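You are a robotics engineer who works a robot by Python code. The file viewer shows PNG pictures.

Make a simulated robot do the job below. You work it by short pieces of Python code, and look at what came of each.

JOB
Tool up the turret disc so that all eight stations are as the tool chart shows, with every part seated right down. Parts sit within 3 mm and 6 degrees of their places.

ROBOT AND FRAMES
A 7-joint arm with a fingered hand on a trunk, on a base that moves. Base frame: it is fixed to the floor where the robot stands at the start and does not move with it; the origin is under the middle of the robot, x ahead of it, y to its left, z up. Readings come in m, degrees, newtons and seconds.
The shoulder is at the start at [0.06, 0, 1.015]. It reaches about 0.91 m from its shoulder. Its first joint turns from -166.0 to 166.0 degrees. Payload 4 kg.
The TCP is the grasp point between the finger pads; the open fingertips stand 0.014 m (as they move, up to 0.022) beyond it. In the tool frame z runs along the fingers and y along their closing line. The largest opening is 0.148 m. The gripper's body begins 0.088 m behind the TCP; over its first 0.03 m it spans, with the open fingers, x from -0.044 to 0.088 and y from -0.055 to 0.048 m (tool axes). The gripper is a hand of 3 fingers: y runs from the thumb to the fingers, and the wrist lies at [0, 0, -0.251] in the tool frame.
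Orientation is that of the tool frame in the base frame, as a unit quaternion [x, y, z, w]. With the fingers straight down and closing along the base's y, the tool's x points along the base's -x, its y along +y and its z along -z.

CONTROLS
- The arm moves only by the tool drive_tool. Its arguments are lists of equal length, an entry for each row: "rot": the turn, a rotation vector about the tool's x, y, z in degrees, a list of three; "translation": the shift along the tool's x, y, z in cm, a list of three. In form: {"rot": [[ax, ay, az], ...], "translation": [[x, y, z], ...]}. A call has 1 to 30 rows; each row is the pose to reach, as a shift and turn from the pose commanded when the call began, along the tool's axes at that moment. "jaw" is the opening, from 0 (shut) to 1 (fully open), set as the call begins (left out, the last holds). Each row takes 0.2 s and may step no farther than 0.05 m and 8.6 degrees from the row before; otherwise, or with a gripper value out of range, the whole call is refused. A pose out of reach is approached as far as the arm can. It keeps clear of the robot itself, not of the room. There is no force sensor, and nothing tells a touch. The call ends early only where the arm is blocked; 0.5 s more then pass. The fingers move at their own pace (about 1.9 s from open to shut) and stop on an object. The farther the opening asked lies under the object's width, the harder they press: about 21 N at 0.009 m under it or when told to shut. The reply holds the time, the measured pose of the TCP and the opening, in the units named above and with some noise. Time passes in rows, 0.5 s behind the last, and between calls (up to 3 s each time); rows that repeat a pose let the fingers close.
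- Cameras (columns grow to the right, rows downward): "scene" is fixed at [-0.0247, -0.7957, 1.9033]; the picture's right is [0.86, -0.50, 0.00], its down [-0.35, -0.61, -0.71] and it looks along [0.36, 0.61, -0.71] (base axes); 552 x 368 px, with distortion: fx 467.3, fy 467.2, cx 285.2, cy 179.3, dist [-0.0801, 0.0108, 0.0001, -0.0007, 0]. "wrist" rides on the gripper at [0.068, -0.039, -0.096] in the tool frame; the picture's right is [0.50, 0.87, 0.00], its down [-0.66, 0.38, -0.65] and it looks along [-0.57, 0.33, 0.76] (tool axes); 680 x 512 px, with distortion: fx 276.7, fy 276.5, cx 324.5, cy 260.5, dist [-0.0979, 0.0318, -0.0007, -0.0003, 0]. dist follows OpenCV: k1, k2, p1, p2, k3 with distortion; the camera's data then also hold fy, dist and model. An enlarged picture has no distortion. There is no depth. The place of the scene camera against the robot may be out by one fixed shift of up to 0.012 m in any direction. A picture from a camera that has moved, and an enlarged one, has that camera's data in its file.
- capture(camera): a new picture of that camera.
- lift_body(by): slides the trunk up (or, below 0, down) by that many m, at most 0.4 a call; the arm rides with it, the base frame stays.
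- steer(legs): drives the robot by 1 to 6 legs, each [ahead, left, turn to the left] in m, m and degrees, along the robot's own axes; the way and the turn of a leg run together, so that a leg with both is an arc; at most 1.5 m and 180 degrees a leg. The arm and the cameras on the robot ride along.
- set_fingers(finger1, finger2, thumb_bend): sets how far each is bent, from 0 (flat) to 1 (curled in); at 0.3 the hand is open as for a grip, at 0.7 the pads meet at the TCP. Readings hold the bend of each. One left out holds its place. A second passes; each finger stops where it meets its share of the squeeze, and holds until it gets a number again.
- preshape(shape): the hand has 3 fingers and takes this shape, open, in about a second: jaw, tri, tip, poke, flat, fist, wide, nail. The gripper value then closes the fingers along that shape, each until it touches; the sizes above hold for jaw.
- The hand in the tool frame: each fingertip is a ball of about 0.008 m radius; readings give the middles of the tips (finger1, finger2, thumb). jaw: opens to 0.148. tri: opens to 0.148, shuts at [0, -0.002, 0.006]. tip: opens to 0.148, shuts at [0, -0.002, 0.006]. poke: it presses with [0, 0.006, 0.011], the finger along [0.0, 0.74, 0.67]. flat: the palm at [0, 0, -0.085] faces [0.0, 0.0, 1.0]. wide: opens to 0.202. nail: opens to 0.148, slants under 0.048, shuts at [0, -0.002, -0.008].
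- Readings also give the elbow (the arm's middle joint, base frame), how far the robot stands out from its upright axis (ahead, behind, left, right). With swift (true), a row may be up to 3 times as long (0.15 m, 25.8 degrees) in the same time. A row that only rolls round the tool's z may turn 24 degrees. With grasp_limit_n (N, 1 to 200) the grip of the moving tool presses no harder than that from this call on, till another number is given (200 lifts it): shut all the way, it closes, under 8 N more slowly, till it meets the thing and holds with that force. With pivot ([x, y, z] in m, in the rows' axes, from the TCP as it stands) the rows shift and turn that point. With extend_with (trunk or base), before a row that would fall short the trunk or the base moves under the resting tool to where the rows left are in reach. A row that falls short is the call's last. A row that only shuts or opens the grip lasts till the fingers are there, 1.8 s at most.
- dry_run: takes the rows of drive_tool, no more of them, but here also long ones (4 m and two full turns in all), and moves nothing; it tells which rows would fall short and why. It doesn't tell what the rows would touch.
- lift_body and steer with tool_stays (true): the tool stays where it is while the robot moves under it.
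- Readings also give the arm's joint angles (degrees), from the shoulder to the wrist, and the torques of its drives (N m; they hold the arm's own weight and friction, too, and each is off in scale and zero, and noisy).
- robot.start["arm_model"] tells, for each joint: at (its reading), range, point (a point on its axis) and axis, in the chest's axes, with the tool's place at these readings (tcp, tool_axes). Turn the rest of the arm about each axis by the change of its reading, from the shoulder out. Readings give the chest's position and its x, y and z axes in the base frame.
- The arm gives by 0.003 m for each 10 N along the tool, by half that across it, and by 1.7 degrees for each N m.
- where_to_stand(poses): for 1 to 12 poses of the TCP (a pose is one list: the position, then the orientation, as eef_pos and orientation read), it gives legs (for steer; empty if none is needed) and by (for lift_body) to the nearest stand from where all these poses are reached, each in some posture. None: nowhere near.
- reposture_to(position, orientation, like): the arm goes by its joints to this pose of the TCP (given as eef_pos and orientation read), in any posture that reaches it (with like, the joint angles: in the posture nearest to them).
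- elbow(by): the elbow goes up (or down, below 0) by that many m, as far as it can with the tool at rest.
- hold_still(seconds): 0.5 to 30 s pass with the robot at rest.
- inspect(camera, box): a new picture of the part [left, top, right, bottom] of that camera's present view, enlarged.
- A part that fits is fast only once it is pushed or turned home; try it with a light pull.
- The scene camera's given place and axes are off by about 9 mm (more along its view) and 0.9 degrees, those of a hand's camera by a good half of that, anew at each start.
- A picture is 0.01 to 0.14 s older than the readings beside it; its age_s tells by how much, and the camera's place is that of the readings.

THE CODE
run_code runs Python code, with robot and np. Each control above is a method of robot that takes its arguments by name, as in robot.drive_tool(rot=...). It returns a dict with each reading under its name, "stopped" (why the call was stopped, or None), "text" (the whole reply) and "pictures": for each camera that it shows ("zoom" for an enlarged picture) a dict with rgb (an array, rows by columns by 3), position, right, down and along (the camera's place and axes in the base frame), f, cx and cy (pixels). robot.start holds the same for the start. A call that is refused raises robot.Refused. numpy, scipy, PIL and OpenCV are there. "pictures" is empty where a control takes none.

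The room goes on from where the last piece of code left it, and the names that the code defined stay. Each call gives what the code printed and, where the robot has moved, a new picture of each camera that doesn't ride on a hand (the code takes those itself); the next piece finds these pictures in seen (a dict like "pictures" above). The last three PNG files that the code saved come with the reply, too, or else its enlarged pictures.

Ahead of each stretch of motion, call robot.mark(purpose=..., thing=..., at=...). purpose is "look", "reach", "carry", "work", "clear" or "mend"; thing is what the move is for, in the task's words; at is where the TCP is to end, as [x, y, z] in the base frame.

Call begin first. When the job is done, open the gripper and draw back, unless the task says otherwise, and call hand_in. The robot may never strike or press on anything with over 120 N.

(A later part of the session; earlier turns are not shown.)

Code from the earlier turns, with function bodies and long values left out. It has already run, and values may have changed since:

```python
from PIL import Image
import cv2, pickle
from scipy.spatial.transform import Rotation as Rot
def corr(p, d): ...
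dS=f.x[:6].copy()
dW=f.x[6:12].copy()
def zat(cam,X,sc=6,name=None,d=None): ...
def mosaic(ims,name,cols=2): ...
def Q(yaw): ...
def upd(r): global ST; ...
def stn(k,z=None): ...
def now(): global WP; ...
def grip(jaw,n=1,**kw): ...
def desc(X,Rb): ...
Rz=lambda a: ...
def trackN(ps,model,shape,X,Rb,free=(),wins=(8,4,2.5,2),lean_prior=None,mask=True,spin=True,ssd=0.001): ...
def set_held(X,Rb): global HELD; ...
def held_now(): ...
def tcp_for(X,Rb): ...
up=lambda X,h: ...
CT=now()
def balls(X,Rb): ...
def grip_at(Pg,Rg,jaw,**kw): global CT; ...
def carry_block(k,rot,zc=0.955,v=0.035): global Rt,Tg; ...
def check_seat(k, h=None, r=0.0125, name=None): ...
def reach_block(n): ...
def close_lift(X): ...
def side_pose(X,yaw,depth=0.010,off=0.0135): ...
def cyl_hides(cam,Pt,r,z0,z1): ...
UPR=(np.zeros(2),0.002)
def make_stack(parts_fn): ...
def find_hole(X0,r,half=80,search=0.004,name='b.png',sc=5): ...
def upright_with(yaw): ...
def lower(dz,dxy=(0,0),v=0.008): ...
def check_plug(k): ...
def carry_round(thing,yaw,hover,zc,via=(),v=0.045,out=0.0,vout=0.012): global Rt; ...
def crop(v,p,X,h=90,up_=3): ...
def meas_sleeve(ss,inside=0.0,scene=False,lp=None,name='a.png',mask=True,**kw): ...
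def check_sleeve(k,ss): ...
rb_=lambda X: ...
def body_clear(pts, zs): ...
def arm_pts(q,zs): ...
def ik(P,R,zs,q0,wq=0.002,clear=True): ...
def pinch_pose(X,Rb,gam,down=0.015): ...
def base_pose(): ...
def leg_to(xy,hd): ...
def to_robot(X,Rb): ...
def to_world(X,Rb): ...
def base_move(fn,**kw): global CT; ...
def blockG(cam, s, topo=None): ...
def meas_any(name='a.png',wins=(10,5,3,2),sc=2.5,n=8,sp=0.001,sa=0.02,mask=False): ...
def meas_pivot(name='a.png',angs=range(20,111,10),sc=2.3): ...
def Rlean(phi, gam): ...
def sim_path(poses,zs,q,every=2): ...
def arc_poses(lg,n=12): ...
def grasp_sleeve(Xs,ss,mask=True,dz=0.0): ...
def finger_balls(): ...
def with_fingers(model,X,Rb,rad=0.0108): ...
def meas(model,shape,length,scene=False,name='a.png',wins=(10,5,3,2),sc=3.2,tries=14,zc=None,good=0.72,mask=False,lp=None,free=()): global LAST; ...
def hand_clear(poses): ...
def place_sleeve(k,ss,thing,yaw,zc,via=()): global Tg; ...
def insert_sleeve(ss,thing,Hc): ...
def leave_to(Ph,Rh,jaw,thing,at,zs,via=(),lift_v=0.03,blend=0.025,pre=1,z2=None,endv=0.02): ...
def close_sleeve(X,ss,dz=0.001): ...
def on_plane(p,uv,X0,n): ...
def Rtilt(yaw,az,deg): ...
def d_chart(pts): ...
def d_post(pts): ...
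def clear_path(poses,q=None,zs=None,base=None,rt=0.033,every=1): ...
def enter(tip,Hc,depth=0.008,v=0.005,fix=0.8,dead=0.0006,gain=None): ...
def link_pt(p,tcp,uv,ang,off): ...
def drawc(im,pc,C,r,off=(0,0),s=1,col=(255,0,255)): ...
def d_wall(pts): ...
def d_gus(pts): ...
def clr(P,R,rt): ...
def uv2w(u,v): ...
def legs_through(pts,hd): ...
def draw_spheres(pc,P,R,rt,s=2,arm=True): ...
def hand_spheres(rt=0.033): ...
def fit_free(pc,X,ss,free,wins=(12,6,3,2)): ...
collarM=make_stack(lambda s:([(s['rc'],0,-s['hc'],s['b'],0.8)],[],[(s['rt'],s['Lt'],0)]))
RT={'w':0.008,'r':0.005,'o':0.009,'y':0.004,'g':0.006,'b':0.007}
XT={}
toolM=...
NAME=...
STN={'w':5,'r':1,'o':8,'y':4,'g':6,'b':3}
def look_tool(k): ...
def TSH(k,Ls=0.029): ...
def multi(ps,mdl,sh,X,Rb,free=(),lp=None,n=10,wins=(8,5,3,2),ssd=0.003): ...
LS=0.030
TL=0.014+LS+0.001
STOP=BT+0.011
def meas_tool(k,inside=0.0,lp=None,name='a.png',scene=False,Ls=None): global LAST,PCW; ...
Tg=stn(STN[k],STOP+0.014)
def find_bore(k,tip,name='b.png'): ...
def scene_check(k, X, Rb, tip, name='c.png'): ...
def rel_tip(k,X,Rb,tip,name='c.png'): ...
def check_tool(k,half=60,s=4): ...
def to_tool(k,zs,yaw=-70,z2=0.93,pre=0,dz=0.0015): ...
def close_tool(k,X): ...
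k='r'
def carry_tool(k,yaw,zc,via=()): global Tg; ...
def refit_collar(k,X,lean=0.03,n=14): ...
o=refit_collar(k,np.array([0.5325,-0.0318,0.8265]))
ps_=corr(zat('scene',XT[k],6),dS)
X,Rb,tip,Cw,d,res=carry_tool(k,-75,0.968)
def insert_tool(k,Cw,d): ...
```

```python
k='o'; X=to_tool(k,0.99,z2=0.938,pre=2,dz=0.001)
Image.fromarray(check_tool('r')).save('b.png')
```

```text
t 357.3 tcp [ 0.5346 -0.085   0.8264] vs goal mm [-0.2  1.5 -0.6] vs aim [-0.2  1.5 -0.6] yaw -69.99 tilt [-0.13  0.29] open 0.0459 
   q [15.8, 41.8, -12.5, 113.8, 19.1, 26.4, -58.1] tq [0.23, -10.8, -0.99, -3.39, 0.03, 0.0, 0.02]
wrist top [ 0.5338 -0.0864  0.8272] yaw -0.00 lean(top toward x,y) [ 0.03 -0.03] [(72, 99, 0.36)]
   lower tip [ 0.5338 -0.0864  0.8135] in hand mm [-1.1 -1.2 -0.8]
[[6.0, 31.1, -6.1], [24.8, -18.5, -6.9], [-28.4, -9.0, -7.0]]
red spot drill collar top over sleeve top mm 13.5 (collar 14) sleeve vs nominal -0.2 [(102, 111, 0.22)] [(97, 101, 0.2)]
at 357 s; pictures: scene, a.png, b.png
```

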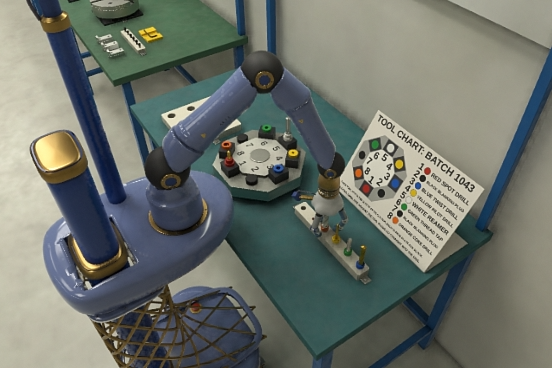

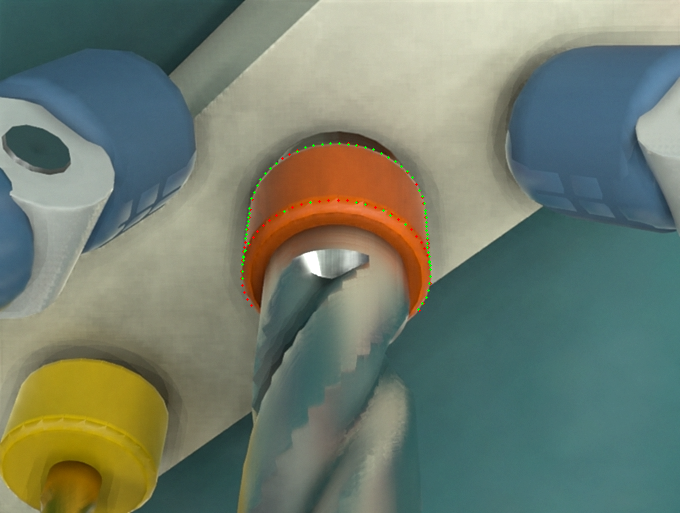

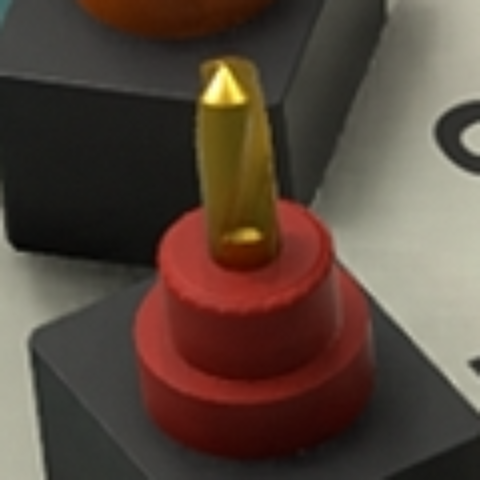

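```python
def close_tool(k,X):
    P,R=now(); e=X-R.apply([-0.0008,0.0005,-0.0005])-P; print('off',(e*1000).round(1))
    if np.linalg.norm(e)>0.006: return False
    if np.linalg.norm(e)>0.0012: grip_at(P+0.8*e,R,0.06)
    else: grip(0.06)
    o=refit_collar(k,X,lean=0.015); b=np.array(balls(o['X'],o['R']))
    return b[:,2].max()<-2.5 and b[:,2].min()>-10 and o['info'][0][0]>35
ok=close_tool(k,X); print(ok)
if ok: X,Rb,tip,Cw,d,res=carry_tool(k,-80,0.978)
```

```text
off [-1.5 -0.8  0.3]
grip t 358.1 open 0.0191 bend [0.64, 0.64, 0.65] tips [[0.0162, 0.009, 0.0061], [-0.0164, 0.0083, 0.006], [-0.0001, -0.0181, 0.0054]] tcp [ 0.5347 -0.088   0.8281] None
top [ 0.5353 -0.087   0.8254] yaw 0.01 lean(top toward x,y) [-0.27  0.49] [(24, 51, 0.56)] [[2.3, 17.4, -3.1], [12.8, -13.5, -3.4], [-17.6, -7.2, -2.6]]
False
at 358 s; pictures: scene, a.png
```

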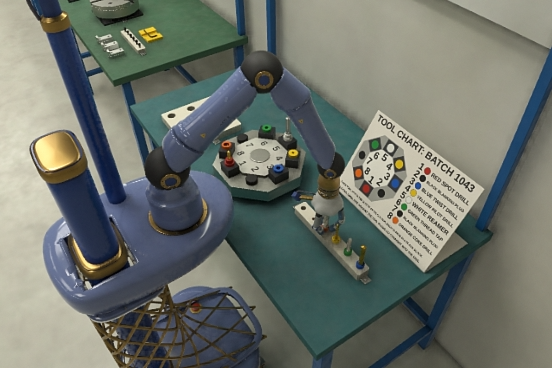

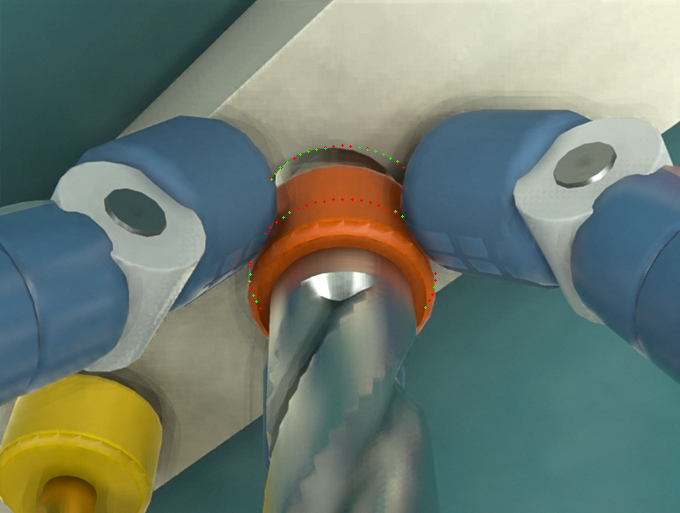

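```python
o=refit_collar(k,np.array([0.5365,-0.0882,0.8275]),lean=0.02)
ps_=corr(zat('scene',XT[k],6),dS); Image.fromarray(crop(ps_['rgb'],ps_,XT[k],70,5)).save('b.png'); print(now()[0],ST['eef_pos'],CT[0])
```

```text
top [ 0.5366 -0.0883  0.8271] yaw 0.01 lean(top toward x,y) [-0.61  0.65] [(55, 75, 0.47)] [[0.9, 18.7, -4.8], [11.4, -12.2, -5.2], [-18.9, -5.9, -4.2]]
[ 0.5347 -0.088   0.8281] [0.5329, -0.0876, 0.826] [ 0.5334 -0.0864  0.827 ]
at 358 s; pictures: a.png, b.png
```

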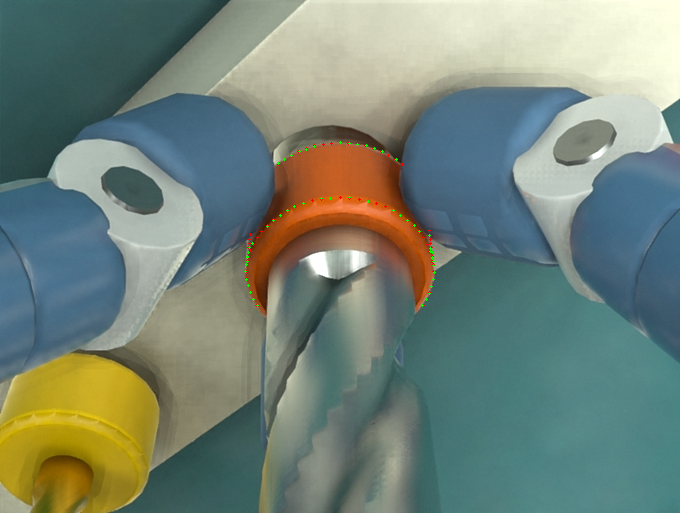

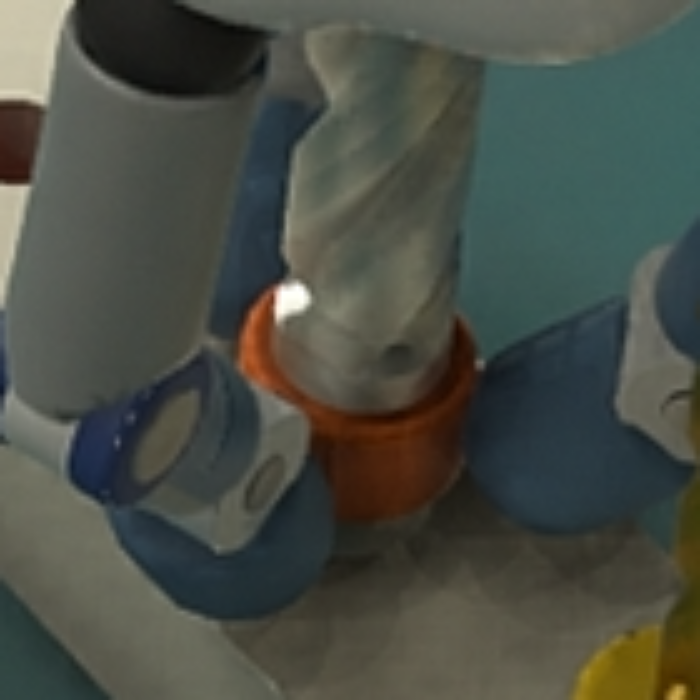

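```python
X,Rb,tip,Cw,d,res=carry_tool(k,-80,0.978); print(ST['fingertips'])
```

```text
t 362.5 tcp [0.4117 0.3394 0.9439] vs goal mm [ 0.4 -0.5 -0.8] vs aim [ 0.4 -0.5 -0.8] yaw -79.92 tilt [-0.53  0.74] open 0.0237 
   q [-43.8, 20.2, -3.7, 121.9, 3.7, 37.7, 31.6] tq [0.31, -8.98, 0.12, -4.83, 0.06, -0.01, 0.03]
tool top [0.4127 0.3404 0.9468] yaw -9.96 lean(top toward x,y) [0.75 1.59] [(56, 79, 0.24)] 
   tip [0.4121 0.3391 0.9019] in hand mm [ 0.8  1.1 -3. ] [[2.0, 15.3, -5.8], [11.9, -12.8, -7.2], [-15.5, -5.7, -7.1]]
shift in hand mm [ 1.8 -0.6 -4. ]
wrist only mm [-0.6 -0.8 12.7] both [-0.7 -0.6 13.1] miss [0. 0.] [(103, 112, 0.19)] [(81, 107, 0.57)] [(127, 130, 0.19)] sleeve [-0.4  0.7 -0.4]
[[0.0143, 0.0081, 0.0035], [-0.0156, 0.0078, 0.0037], [0.0005, -0.0155, 0.004]]
at 363 s; pictures: scene, a.png, c.png
```

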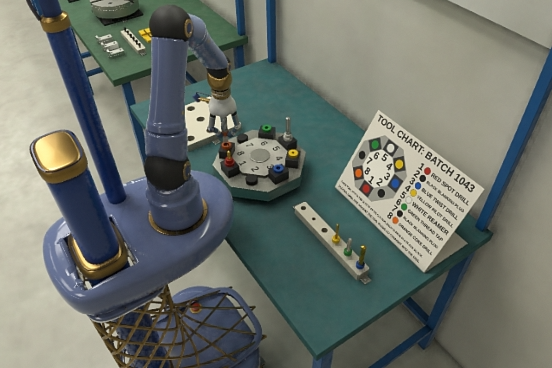

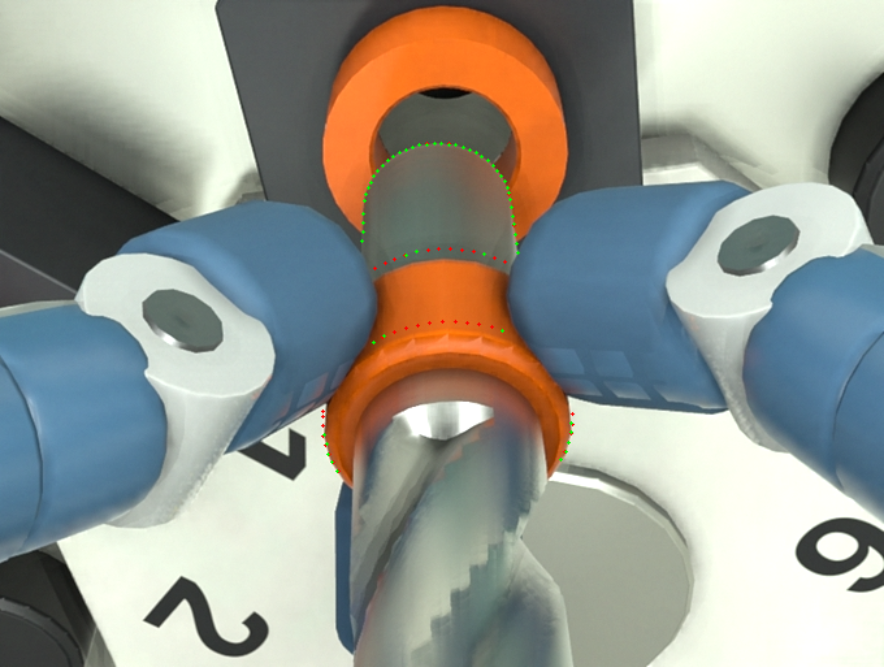

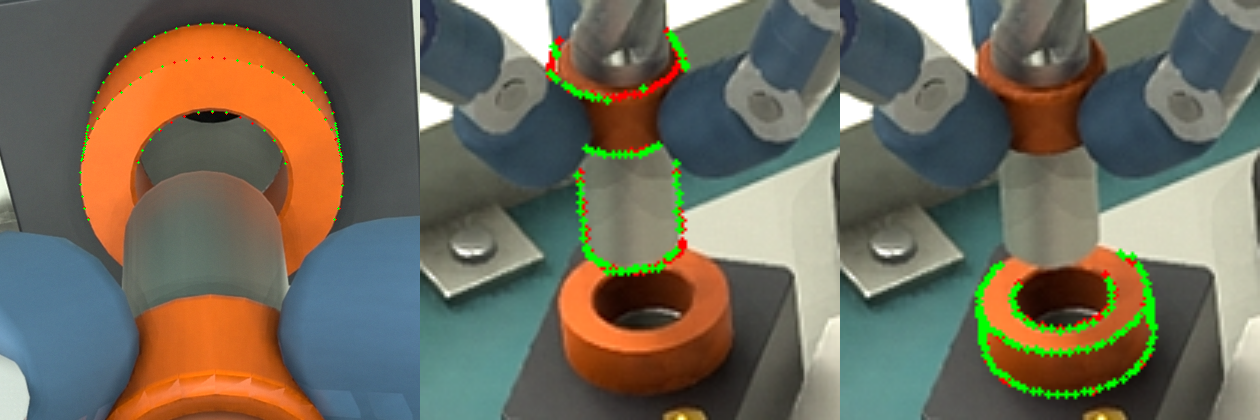

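```python
X,Rb=held_now(); pc=PCW; best=[]
for i,dx in enumerate([0.001,0.0015,0.002,0.0025]):
  for dz in (-0.001,-0.002,-0.003):
    X1=X+dx*np.array([np.cos(np.radians(-50)),np.sin(np.radians(-50)),0])+[0,0,dz]
    zz=X1-(tip+[0,0,dz]+0.45*-dz*np.array([np.cos(np.radians(-50)),np.sin(np.radians(-50)),0])); zz/=np.linalg.norm(zz)
    t=trackN([pc],with_fingers(toolM,X1,Rb),TSH(k,LS),X1,Rot.from_rotvec(np.cross([0,0,1],zz)),free=('rs',),wins=(6,4,3,2),spin=False,mask=False,ssd=0.001); best.append(t)
o=max(best,key=lambda t:t['info'][0][0]/t['info'][0][1]); print(desc(o['X'],o['R']),o['info'],o['shape']['rs'])
Image.fromarray(cv2.resize(o['vis'][0],None,fx=1.3,fy=1.3)).save('a.png')
RT['o']=round(float(o['shape']['rs']),4); set_held(o['X'],o['R']); X,Rb=held_now(); tip=X+Rb.apply([0,0,-TL]); print(HELD[0]*1000)
Cw,d,res=rel_tip(k,X,Rb,tip)
```

```text
top [0.4142 0.3386 0.9453] yaw 0.02 lean(top toward x,y) [2.2  0.05] [(68, 80, 0.2)] 0.009136855617687498
[-1.2296  2.2939 -1.4582]
wrist only mm [-0.2 -1.4 11.2] both [-1.1 -0.4 13.4] miss [0.1 0.1] [(104, 112, 0.19)] [(91, 99, 0.26)] [(124, 126, 0.13)] sleeve [-0.4  0.7 -0.5]
at 363 s; pictures: a.png, c.png
```

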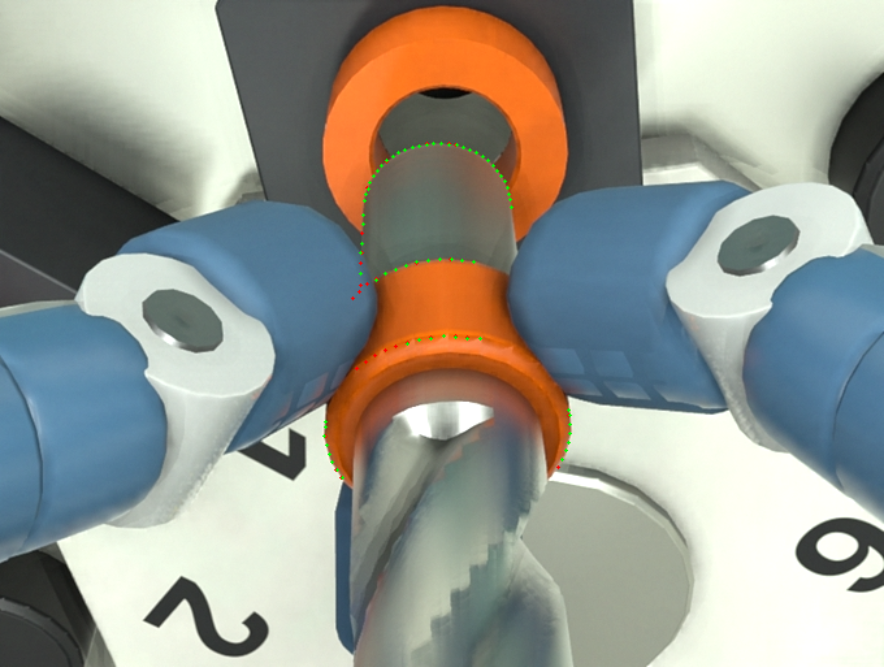

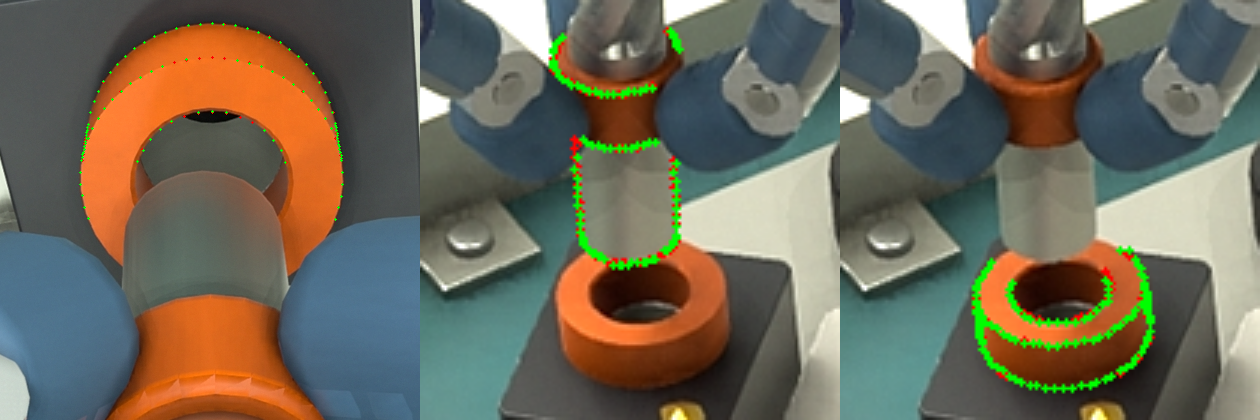

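```python
print(insert_tool(k,Cw,d))
```

```text
t 364.0 tcp [0.4118 0.3388 0.9255] vs goal mm [ 0.6 -0.9  0.1] vs aim [ 0.8 -1.1 -0.3] yaw -79.93 tilt [1.41 0.61] open 0.0237 
   q [-45.6, 21.9, -4.4, 124.0, 2.0, 32.7, 34.1] tq [-0.45, -8.93, 0.04, -4.45, 0.01, 0.15, 0.06]
tool top [0.4142 0.3379 0.9272] yaw -0.00 lean(top toward x,y) [ 0.59 -1.05] [(70, 91, 0.43)] 
   tip [0.4137 0.3387 0.8822] in hand mm [-1.3  2.3 -1.6] [[3.2, 16.3, -5.1], [8.1, -13.1, -4.9], [-17.6, -1.4, -6.2]]
shift in hand mm [-0.1 -0.  -0.1]
t 365.1 tcp [0.4117 0.3381 0.9063] vs goal mm [ 0.7 -1.8  0.9] vs aim [ 0.7 -1.8  0.9] yaw -79.92 tilt [1.4  0.63] open 0.0235 
   q [-45.3, 24.7, -4.0, 124.5, 2.4, 29.4, 33.7] tq [0.11, -9.17, -0.08, -3.27, 0.01, 0.36, 0.03]
tool top [0.4141 0.3377 0.9083] yaw 0.00 lean(top toward x,y) [ 0.01 -0.03] [(46, 56, 0.37)] 
   tip [0.4141 0.3377 0.8633] in hand mm [-0.8  2.4 -2. ] [[3.1, 16.0, -5.2], [8.1, -13.5, -5.6], [-17.7, -2.9, -6.1]]
shift in hand mm [ 0.4  0.1 -0.5]
True
at 365 s; pictures: scene, a.png, b.png
```

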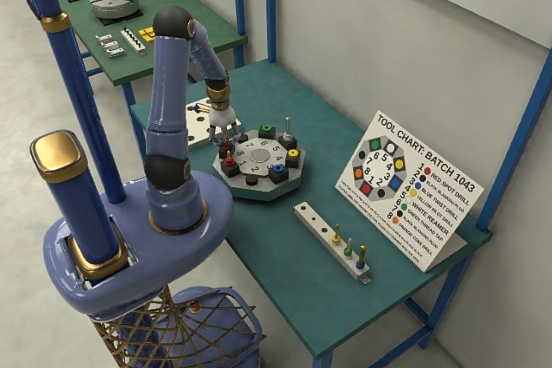

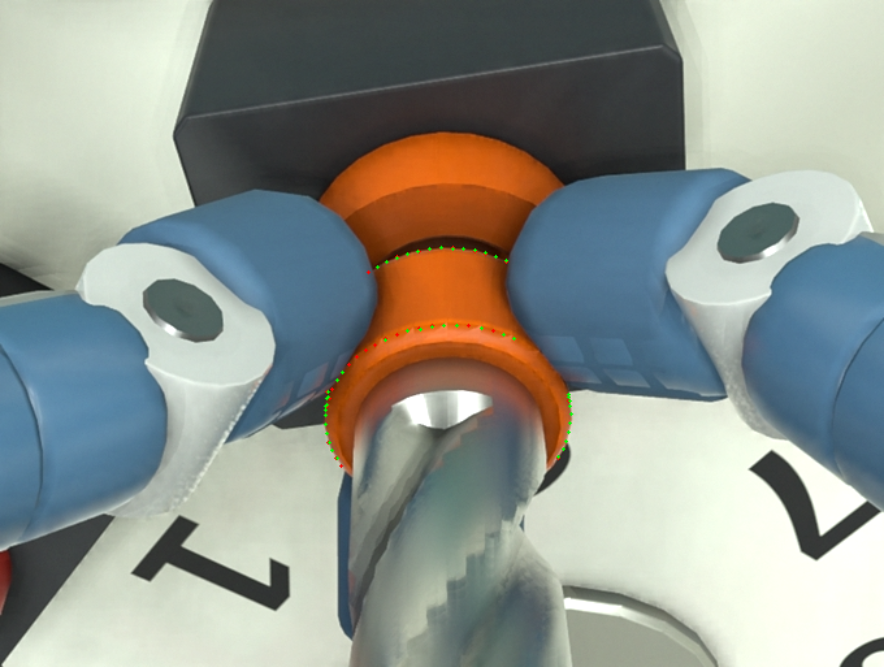

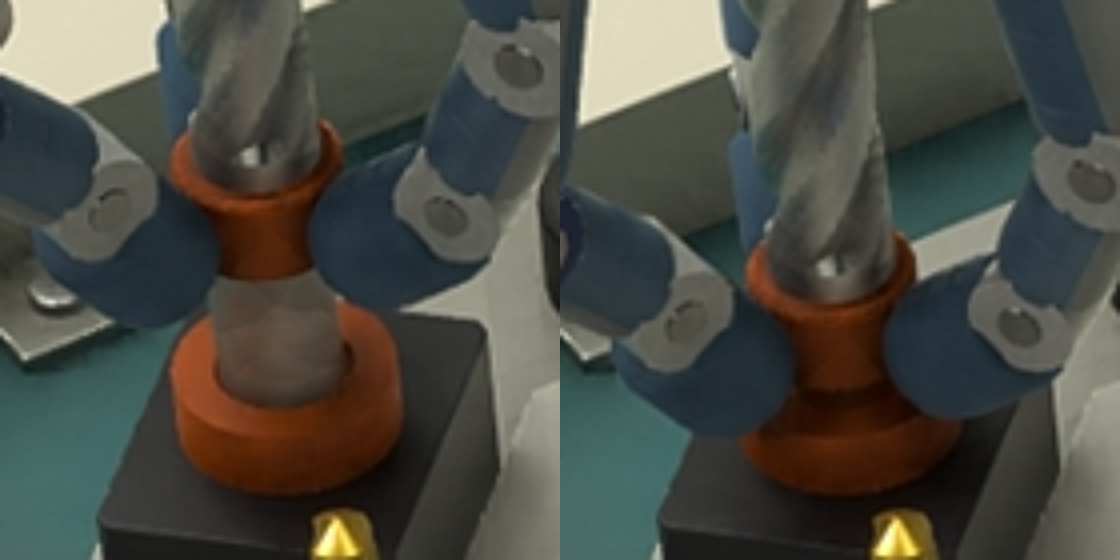

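```python
def to_tool(k,zs,yaw=-70,z2=0.93,pre=0,dz=0.001,via=()):
    Rg=Q(yaw); Pg=up(XT[k],dz)-Rg.apply([-0.0005,0.001,0])+[0,-0.0005,0]
    leave_to(Pg,Rg,0.31,NAME[k],Pg,zs,z2=z2,endv=0.012,pre=pre,blend=0.025,via=via); return look_tool(k)
k='y'; X=to_tool(k,1.015,z2=0.94,pre=2)
Image.fromarray(check_tool('o')).save('b.png')
```

```text
t 371.2 tcp [ 0.5366 -0.1426  0.8259] vs goal mm [-0.8 -0.5 -1.1] vs aim [-0.8 -0.5 -1.1] yaw -70.14 tilt [0.33 0.11] open 0.045 
   q [21.2, 44.4, -14.4, 108.2, 21.0, 29.8, -65.6] tq [0.03, -11.73, -1.48, -3.85, 0.01, -0.02, 0.02]
wrist top [ 0.5371 -0.1429  0.8258] yaw -0.00 lean(top toward x,y) [ 0.03 -0.02] [(86, 113, 0.6)]
   lower tip [ 0.5371 -0.1429  0.8121] in hand mm [-0.5  0.4  0.2]
[[4.7, 29.7, -5.6], [24.2, -19.5, -6.0], [-30.0, -10.1, -6.4]]
orange core drill collar top over sleeve top mm 13.4 (collar 14) sleeve vs nominal 0.5 [(95, 99, 0.29)] [(99, 101, 0.19)]
at 371 s; pictures: scene, a.png, b.png
```

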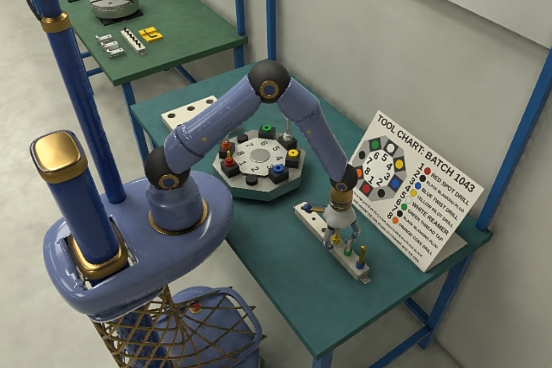

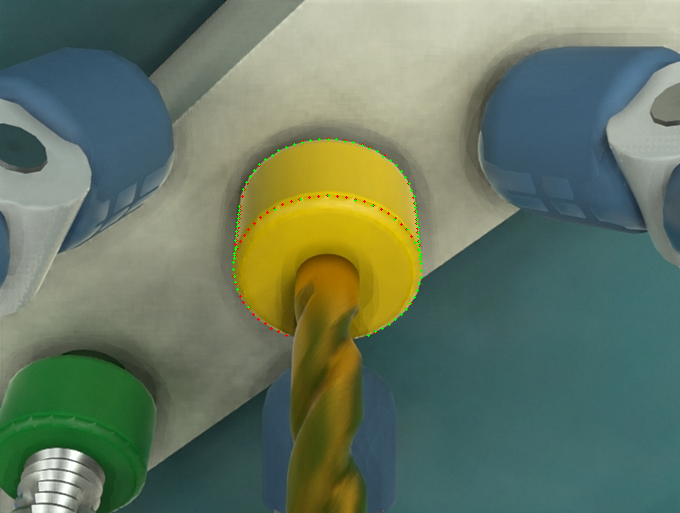

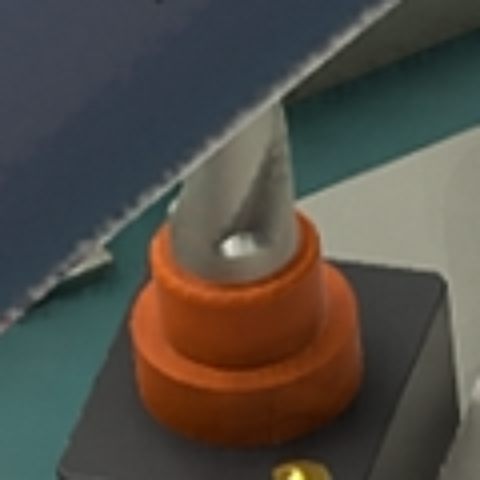

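```python
def refit_collar(k,X,lean=0.03,n=14):
    pc=corr(zat('wrist',up(X,-0.005),3.6),dW); rng=np.random.default_rng(2); best=None
    for i in range(n):
        X1=X+rng.normal(size=3)*[0.0014,0.0014,0.0008]*(i>0); mdl=with_fingers(collarM,X1,Rz(0))
        t=trackN([pc],mdl,TSH(k),X1,Rz(0),wins=(12,8,5,3,2) if i%2 else (6,4,2),lean_prior=(np.zeros(2),lean),spin=False,mask=False)
        sc=t['info'][0][0]/t['info'][0][1]
        if best is None or sc>best[0]: best=(sc,t)
    o=best[1]; Image.fromarray(o['vis'][0]).save('b.png'); set_held(o['X'],o['R']); print(desc(o['X'],o['R']),o['info'],balls(o['X'],o['R'])); return o
def multi(ps,mdl,sh,X,Rb,free=(),lp=None,n=10,wins=(8,5,3,2),ssd=0.003,sd=0.001):
    rng=np.random.default_rng(1); best=None
    for i in range(2*n):
        kk=float(i>0); t=trackN(ps,mdl,sh,X+kk*rng.normal(size=3)*sd,Rot.from_rotvec(kk*rng.normal(size=3)*[.022,.022,0])*Rb,free=free,wins=wins if i%2==0 else wins[1:],lean_prior=lp,spin=False,mask=False,ssd=ssd)
        sc=sum(a[0]/a[1]-0.15*a[2] for a in t['info'])
        if best is None or sc>best[0]: best=(sc,t)
    return best[1]
ok=close_tool(k,X); print(ok)
if ok: X,Rb,tip,Cw,d,res=carry_tool(k,-65,0.972)
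```

```text
off [-0.2  0.2 -0.7]
t 372.5 open 0.0226 bend [0.66, 0.66, 0.64] tips [[0.0133, 0.0081, 0.0046], [-0.0146, 0.009, 0.0053], [0.0, -0.0169, 0.005]] tcp [ 0.5365 -0.1425  0.826 ] None
top [ 0.5377 -0.1443  0.8271] yaw -0.05 lean(top toward x,y) [ 0.34 -1.45] [(56, 63, 0.31)] [[1.9, 16.9, -6.1], [12.3, -9.0, -6.0], [-17.0, -4.1, -6.2]]
True
t 376.3 tcp [0.586  0.1892 0.943 ] vs goal mm [ 1.  -0.3  0.5] vs aim [ 1.  -0.3  0.5] yaw -64.86 tilt [ 0.9  -1.34] open 0.0225 
   q [-24.3, 30.8, -15.7, 105.5, 9.3, 44.5, -16.8] tq [0.22, -10.81, -1.17, -5.07, 0.04, -0.01, 0.03]
tool top [0.5872 0.1874 0.9443] yaw 5.24 lean(top toward x,y) [-0.69  0.56] [(104, 113, 0.27)] 
   tip [0.5878 0.187  0.8993] in hand mm [-2.2  0.3 -1.2] [[2.0, 17.1, -6.1], [11.4, -9.4, -6.1], [-16.9, -3.9, -6.2]]
shift in hand mm [-0.1 -0.2 -0.2]
wrist only mm [-0.1 -0.7  9.5] both [-0.9 -0.1 11.4] miss [0.1 0.1] [(106, 121, 0.17)] [(107, 109, 0.25)] [(136, 143, 0.17)] sleeve [ 1.5 -0.2  0.2]
at 376 s; pictures: scene, b.png, a.png, c.png
```

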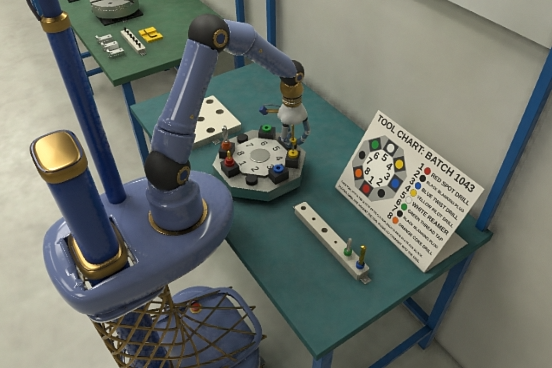

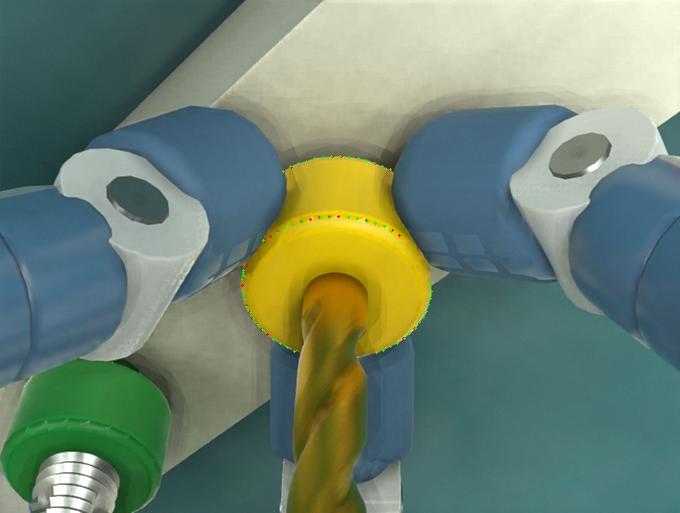

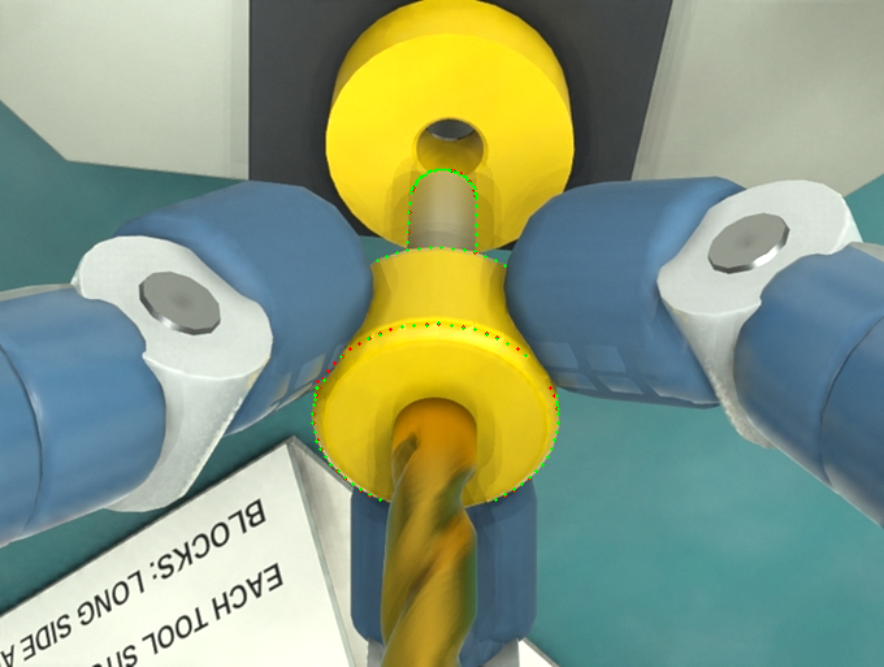

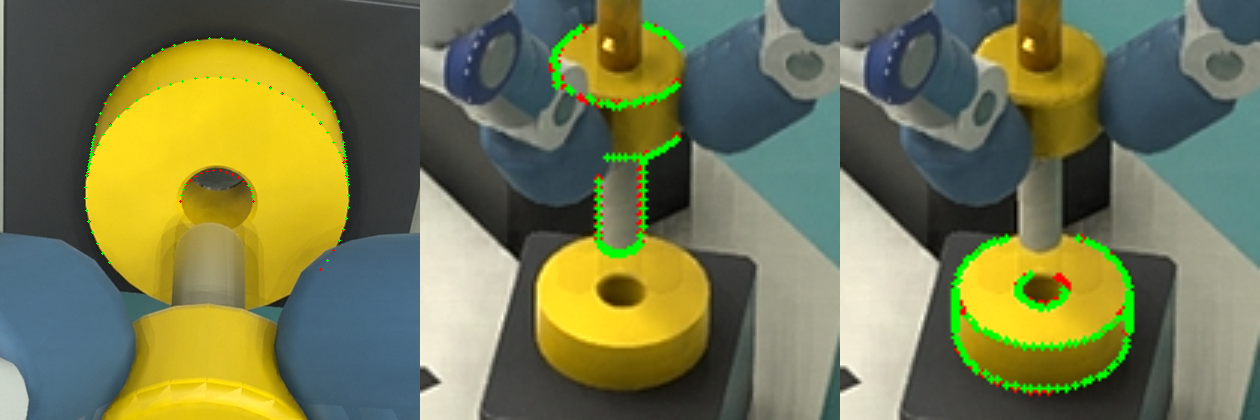

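```python
print(insert_tool(k,Cw,d))
```

```text
t 377.7 tcp [0.5862 0.1894 0.9261] vs goal mm [-0.7  0.4 -0.5] vs aim [-0.2  0.3 -0.3] yaw -64.72 tilt [ 0.52 -0.99] open 0.0225 
   q [-23.3, 32.8, -14.8, 105.5, 10.2, 42.8, -17.7] tq [0.09, -10.56, -1.19, -4.96, 0.01, 0.03, 0.02]
tool top [0.5874 0.1877 0.9277] yaw 5.38 lean(top toward x,y) [1.55 0.1 ] [(91, 113, 0.31)] 
   tip [0.5862 0.1876 0.8827] in hand mm [-2.   0.4 -1.6] [[2.3, 16.9, -6.5], [11.6, -9.5, -6.1], [-16.7, -4.1, -7.1]]
shift in hand mm [ 0.1  0.  -0.4]
t 378.8 tcp [0.587  0.1887 0.9051] vs goal mm [ 0.7 -0.4 -0.4] vs aim [ 0.7 -0.4 -0.4] yaw -64.72 tilt [ 0.48 -1.05] open 0.0225 
   q [-22.6, 35.2, -14.0, 105.9, 10.8, 40.0, -18.3] tq [-0.32, -11.5, -1.5, -4.83, -0.01, -0.01, 0.07]
tool top [0.5882 0.1869 0.9066] yaw 5.38 lean(top toward x,y) [ 0.05 -0.01] [(63, 77, 0.29)] 
   tip [0.5882 0.1869 0.8616] in hand mm [-2.1  0.3 -1.4] [[2.1, 17.0, -6.4], [11.5, -9.5, -6.2], [-16.9, -4.0, -6.5]]
shift in hand mm [ 0.1  0.  -0.2]
True
at 379 s; pictures: scene, a.png, b.png
```

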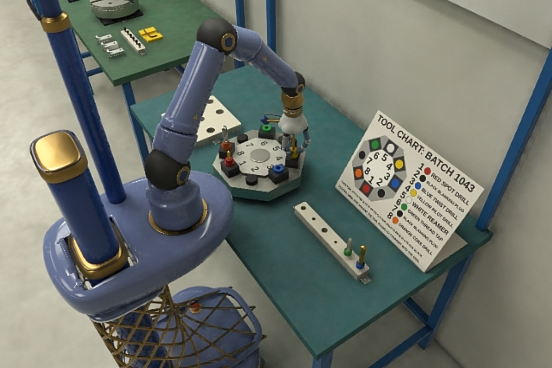

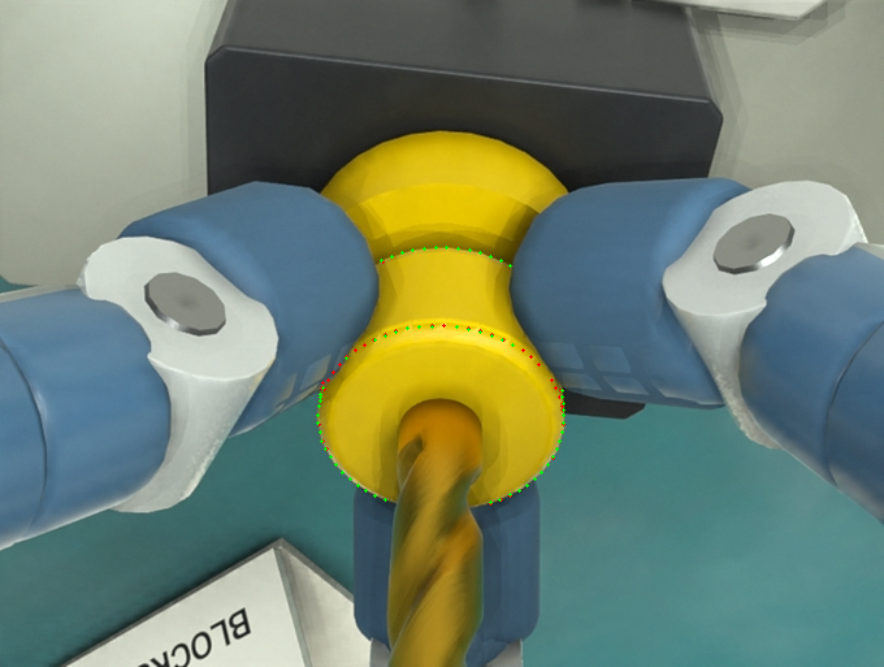

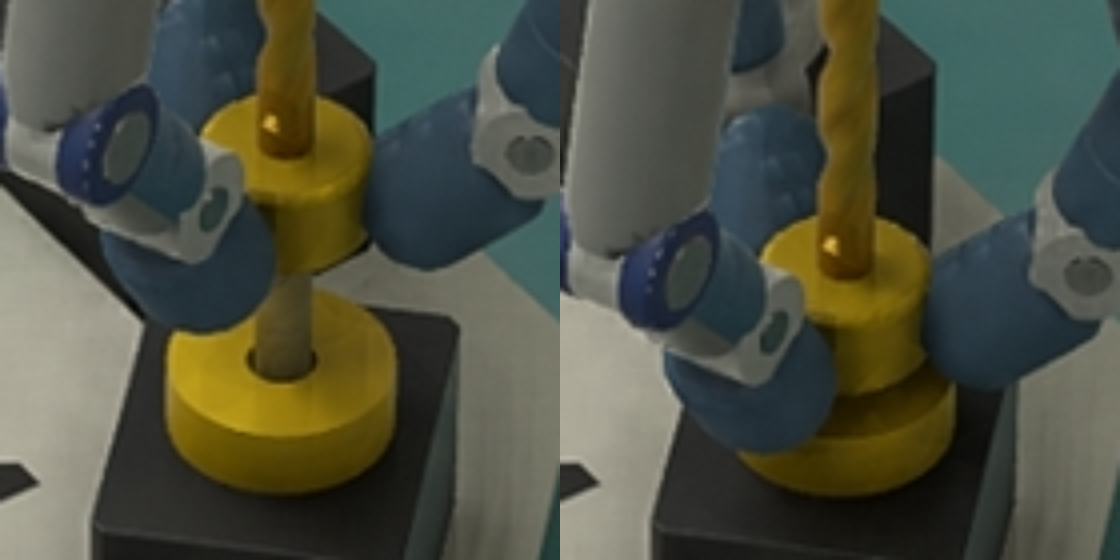

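```python
k='g'; X=to_tool(k,1.02,yaw=-65,z2=0.95,pre=2)
Image.fromarray(check_tool('y')).save('b.png')
```

```text
t 384.6 tcp [ 0.5412 -0.1985  0.8285] vs goal mm [ 0.2 -1.4  1.5] vs aim [ 0.2 -1.4  1.5] yaw -65.22 tilt [ 0.03 -0.1 ] open 0.0461 
   q [25.7, 47.7, -16.6, 100.6, 21.7, 34.8, -75.7] tq [0.0, -12.07, -1.7, -4.01, 0.01, 0.01, 0.01]
wrist top [ 0.5421 -0.1989  0.8276] yaw 0.00 lean(top toward x,y) [0.04 0.03] [(68, 107, 0.46)]
   lower tip [ 0.5421 -0.1989  0.8139] in hand mm [-0.8  0.7  1. ]
[[1.4, 31.1, -5.7], [23.8, -17.9, -4.6], [-27.7, -12.3, -4.9]]
yellow pilot drill collar top over sleeve top mm 13.6 (collar 14) sleeve vs nominal 0.6 [(104, 113, 0.25)] [(98, 101, 0.01)]
at 385 s; pictures: scene, a.png, b.png
```

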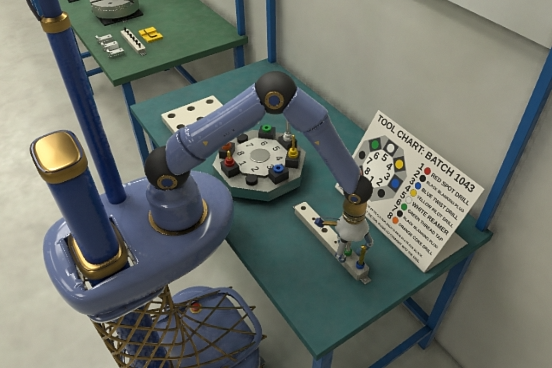

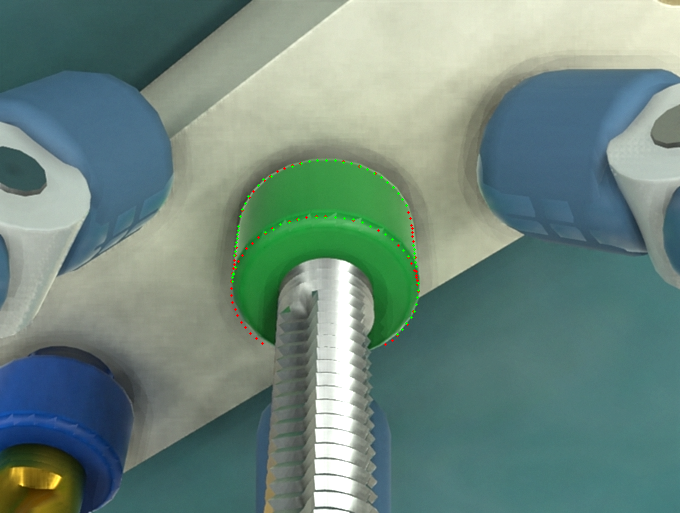

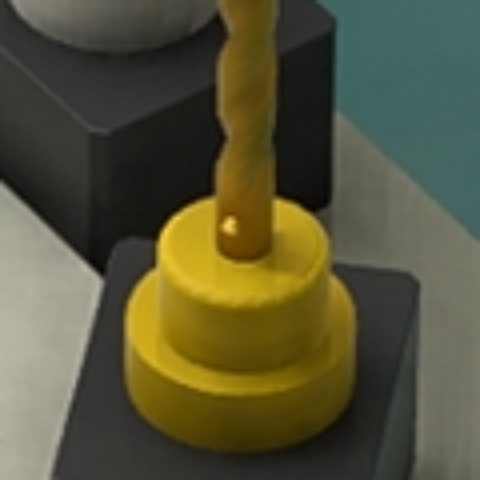

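```python
ok=close_tool(k,X); print(ok)
if ok:
    Rv=upright_with(-65); Pv,Rhv=tcp_for(stn(6,1.04),Rv)
    X,Rb,tip,Cw,d,res=carry_tool(k,-65,0.93,via=[([0.556,0.08,1.04],Rhv,0.047),([Pv[0],Pv[1],1.04],Rhv,0.045)])
```

```text
off [ 0.1  0.1 -1.5]
grip t 385.4 open 0.0194 bend [0.64, 0.64, 0.65] tips [[0.0154, 0.0095, 0.006], [-0.0165, 0.009, 0.0063], [-0.0002, -0.0184, 0.0064]] tcp [ 0.5423 -0.1972  0.8268] None
top [ 0.5452 -0.1981  0.8247] yaw -0.01 lean(top toward x,y) [0.56 0.22] [(64, 85, 0.36)] [[-0.7, 18.8, -3.8], [12.2, -10.3, -4.1], [-19.5, -7.0, -4.6]]
True
t 390.2 tcp [0.5706 0.3514 0.9435] vs goal mm [-1.8  0.3 -2.3] vs aim [-1.8  0.3 -2.3] yaw -64.65 tilt [0.63 0.34] open 0.0229 
   q [-35.7, 37.2, -8.7, 92.2, 6.8, 50.3, 3.4] tq [-0.08, -12.39, -0.88, -5.61, 0.02, -0.01, 0.04]
tool top [0.5736 0.3495 0.9441] yaw 0.61 lean(top toward x,y) [ 0.62 -1.27] [(78, 91, 0.37)] 
   tip [0.5731 0.3505 0.8991] in hand mm [-2.9  1.9 -0.6] [[-1.0, 17.8, -5.6], [11.6, -8.5, -4.6], [-17.2, -4.6, -4.7]]
shift in hand mm [-0.9 -0.4 -2.7]
wrist only mm [-3.  -1.1 10.2] both [-4.7  0.1 14.3] miss [0.2 0.2] [(103, 109, 0.21)] [(89, 100, 0.23)] [(132, 135, 0.19)] sleeve [ 0.7  1.4 -0.8]
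at 390 s; pictures: scene, b.png, a.png, c.png
```

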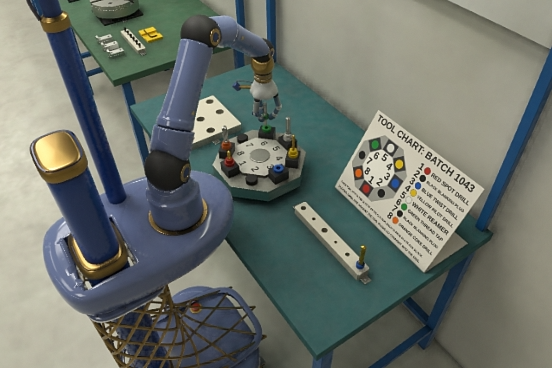

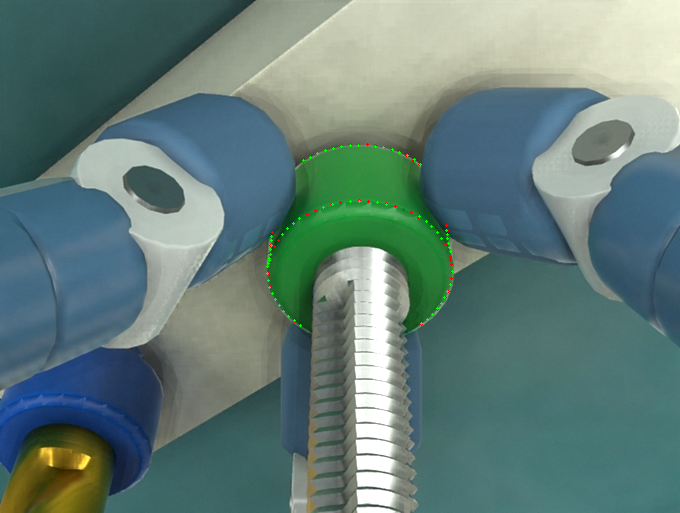

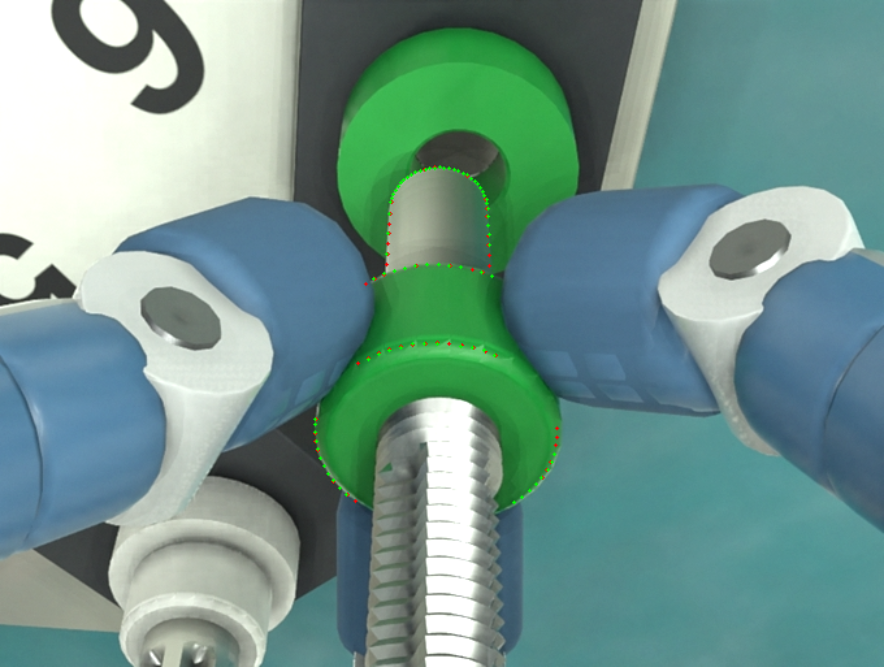

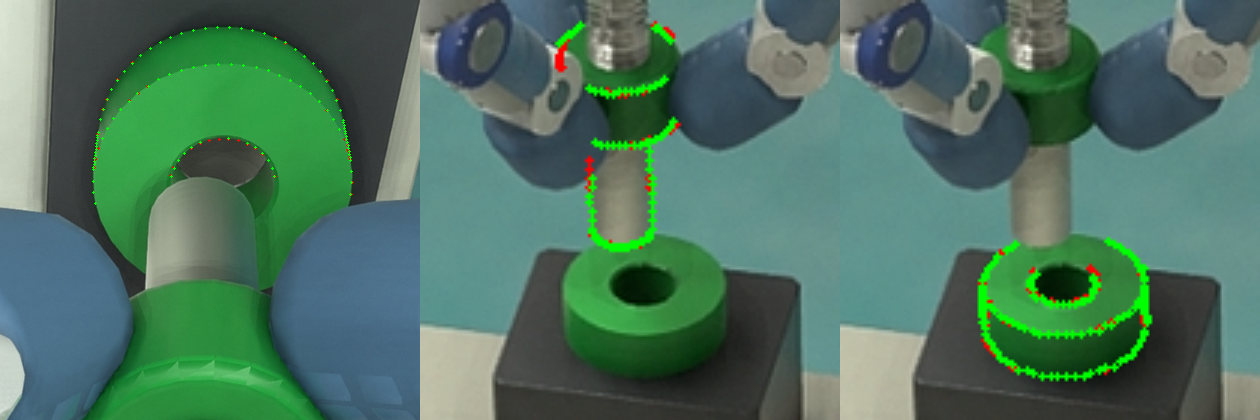

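```python
def insert_tool(k,Cw,d):
    h0=HELD[0].copy(); X,Rb=held_now(); bias=(Cw+d)[2]-(X+Rb.apply([0,0,-TL]))[2]; z0=now()[0][2]
    enter(Cw+d,Cw,depth=0.005,v=0.004,dead=0.0004)
    X,Rb,tip=meas_tool(k,inside=0.005,lp=(held_now()[1].apply([0,0,1])[:2],0.02)); sh=np.linalg.norm(HELD[0]-h0); print('shift in hand mm',((HELD[0]-h0)*1000).round(1))
    depth=z0-now()[0][2]-d[2]-max(0,(h0-HELD[0])[2]); print('depth mm',round(depth*1000,1))
    X0=stn(STN[k],STOP); ps_=corr(zat('scene',up(X0,0.015),6),dS); v1=crop(ps_['rgb'],ps_,up(X0,0.015),70,4); vs=[v1]
    ok=depth>0.003 and sh<0.002 and np.hypot(*Rb.apply([0,0,1])[:2])<0.06
    if ok:
        robot.mark(purpose='work',thing=NAME[k],at=tcp_for(Tg,Rb)[0].tolist())
        lower(min(0.031-depth-0.004,now()[0][2]-0.0155-STOP))
        X,Rb,tip=meas_tool(k,inside=0.026,lp=UPR); print('shift in hand mm',((HELD[0]-h0)*1000).round(1))
        ps_=corr(zat('scene',up(X0,0.015),6),dS); vs.append(crop(ps_['rgb'],ps_,up(X0,0.015),70,4))
    mosaic(vs,'b.png',len(vs)); return ok
print(insert_tool(k,Cw,d))
```

```text
t 391.8 tcp [0.575  0.3524 0.9253] vs goal mm [0.4 0.4 1.1] vs aim [-0.5  0.6  0. ] yaw -64.69 tilt [ 1.41 -0.67] open 0.0229 
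   q [-37.5, 39.9, -10.8, 91.7, 7.4, 48.4, 3.3] tq [-0.05, -11.8, -1.02, -6.07, 0.01, -0.03, 0.06]
tool top [0.5764 0.3519 0.9275] yaw 0.57 lean(top toward x,y) [ 0.45 -0.23] [(79, 107, 0.38)] 
   tip [0.576  0.3521 0.8825] in hand mm [-1.   1.1 -2.1] [[0.6, 16.4, -7.0], [13.2, -9.9, -5.9], [-15.5, -6.0, -6.3]]
shift in hand mm [ 1.9 -0.8 -1.5]
depth mm 2.4
False
at 392 s; pictures: scene, a.png, b.png
```

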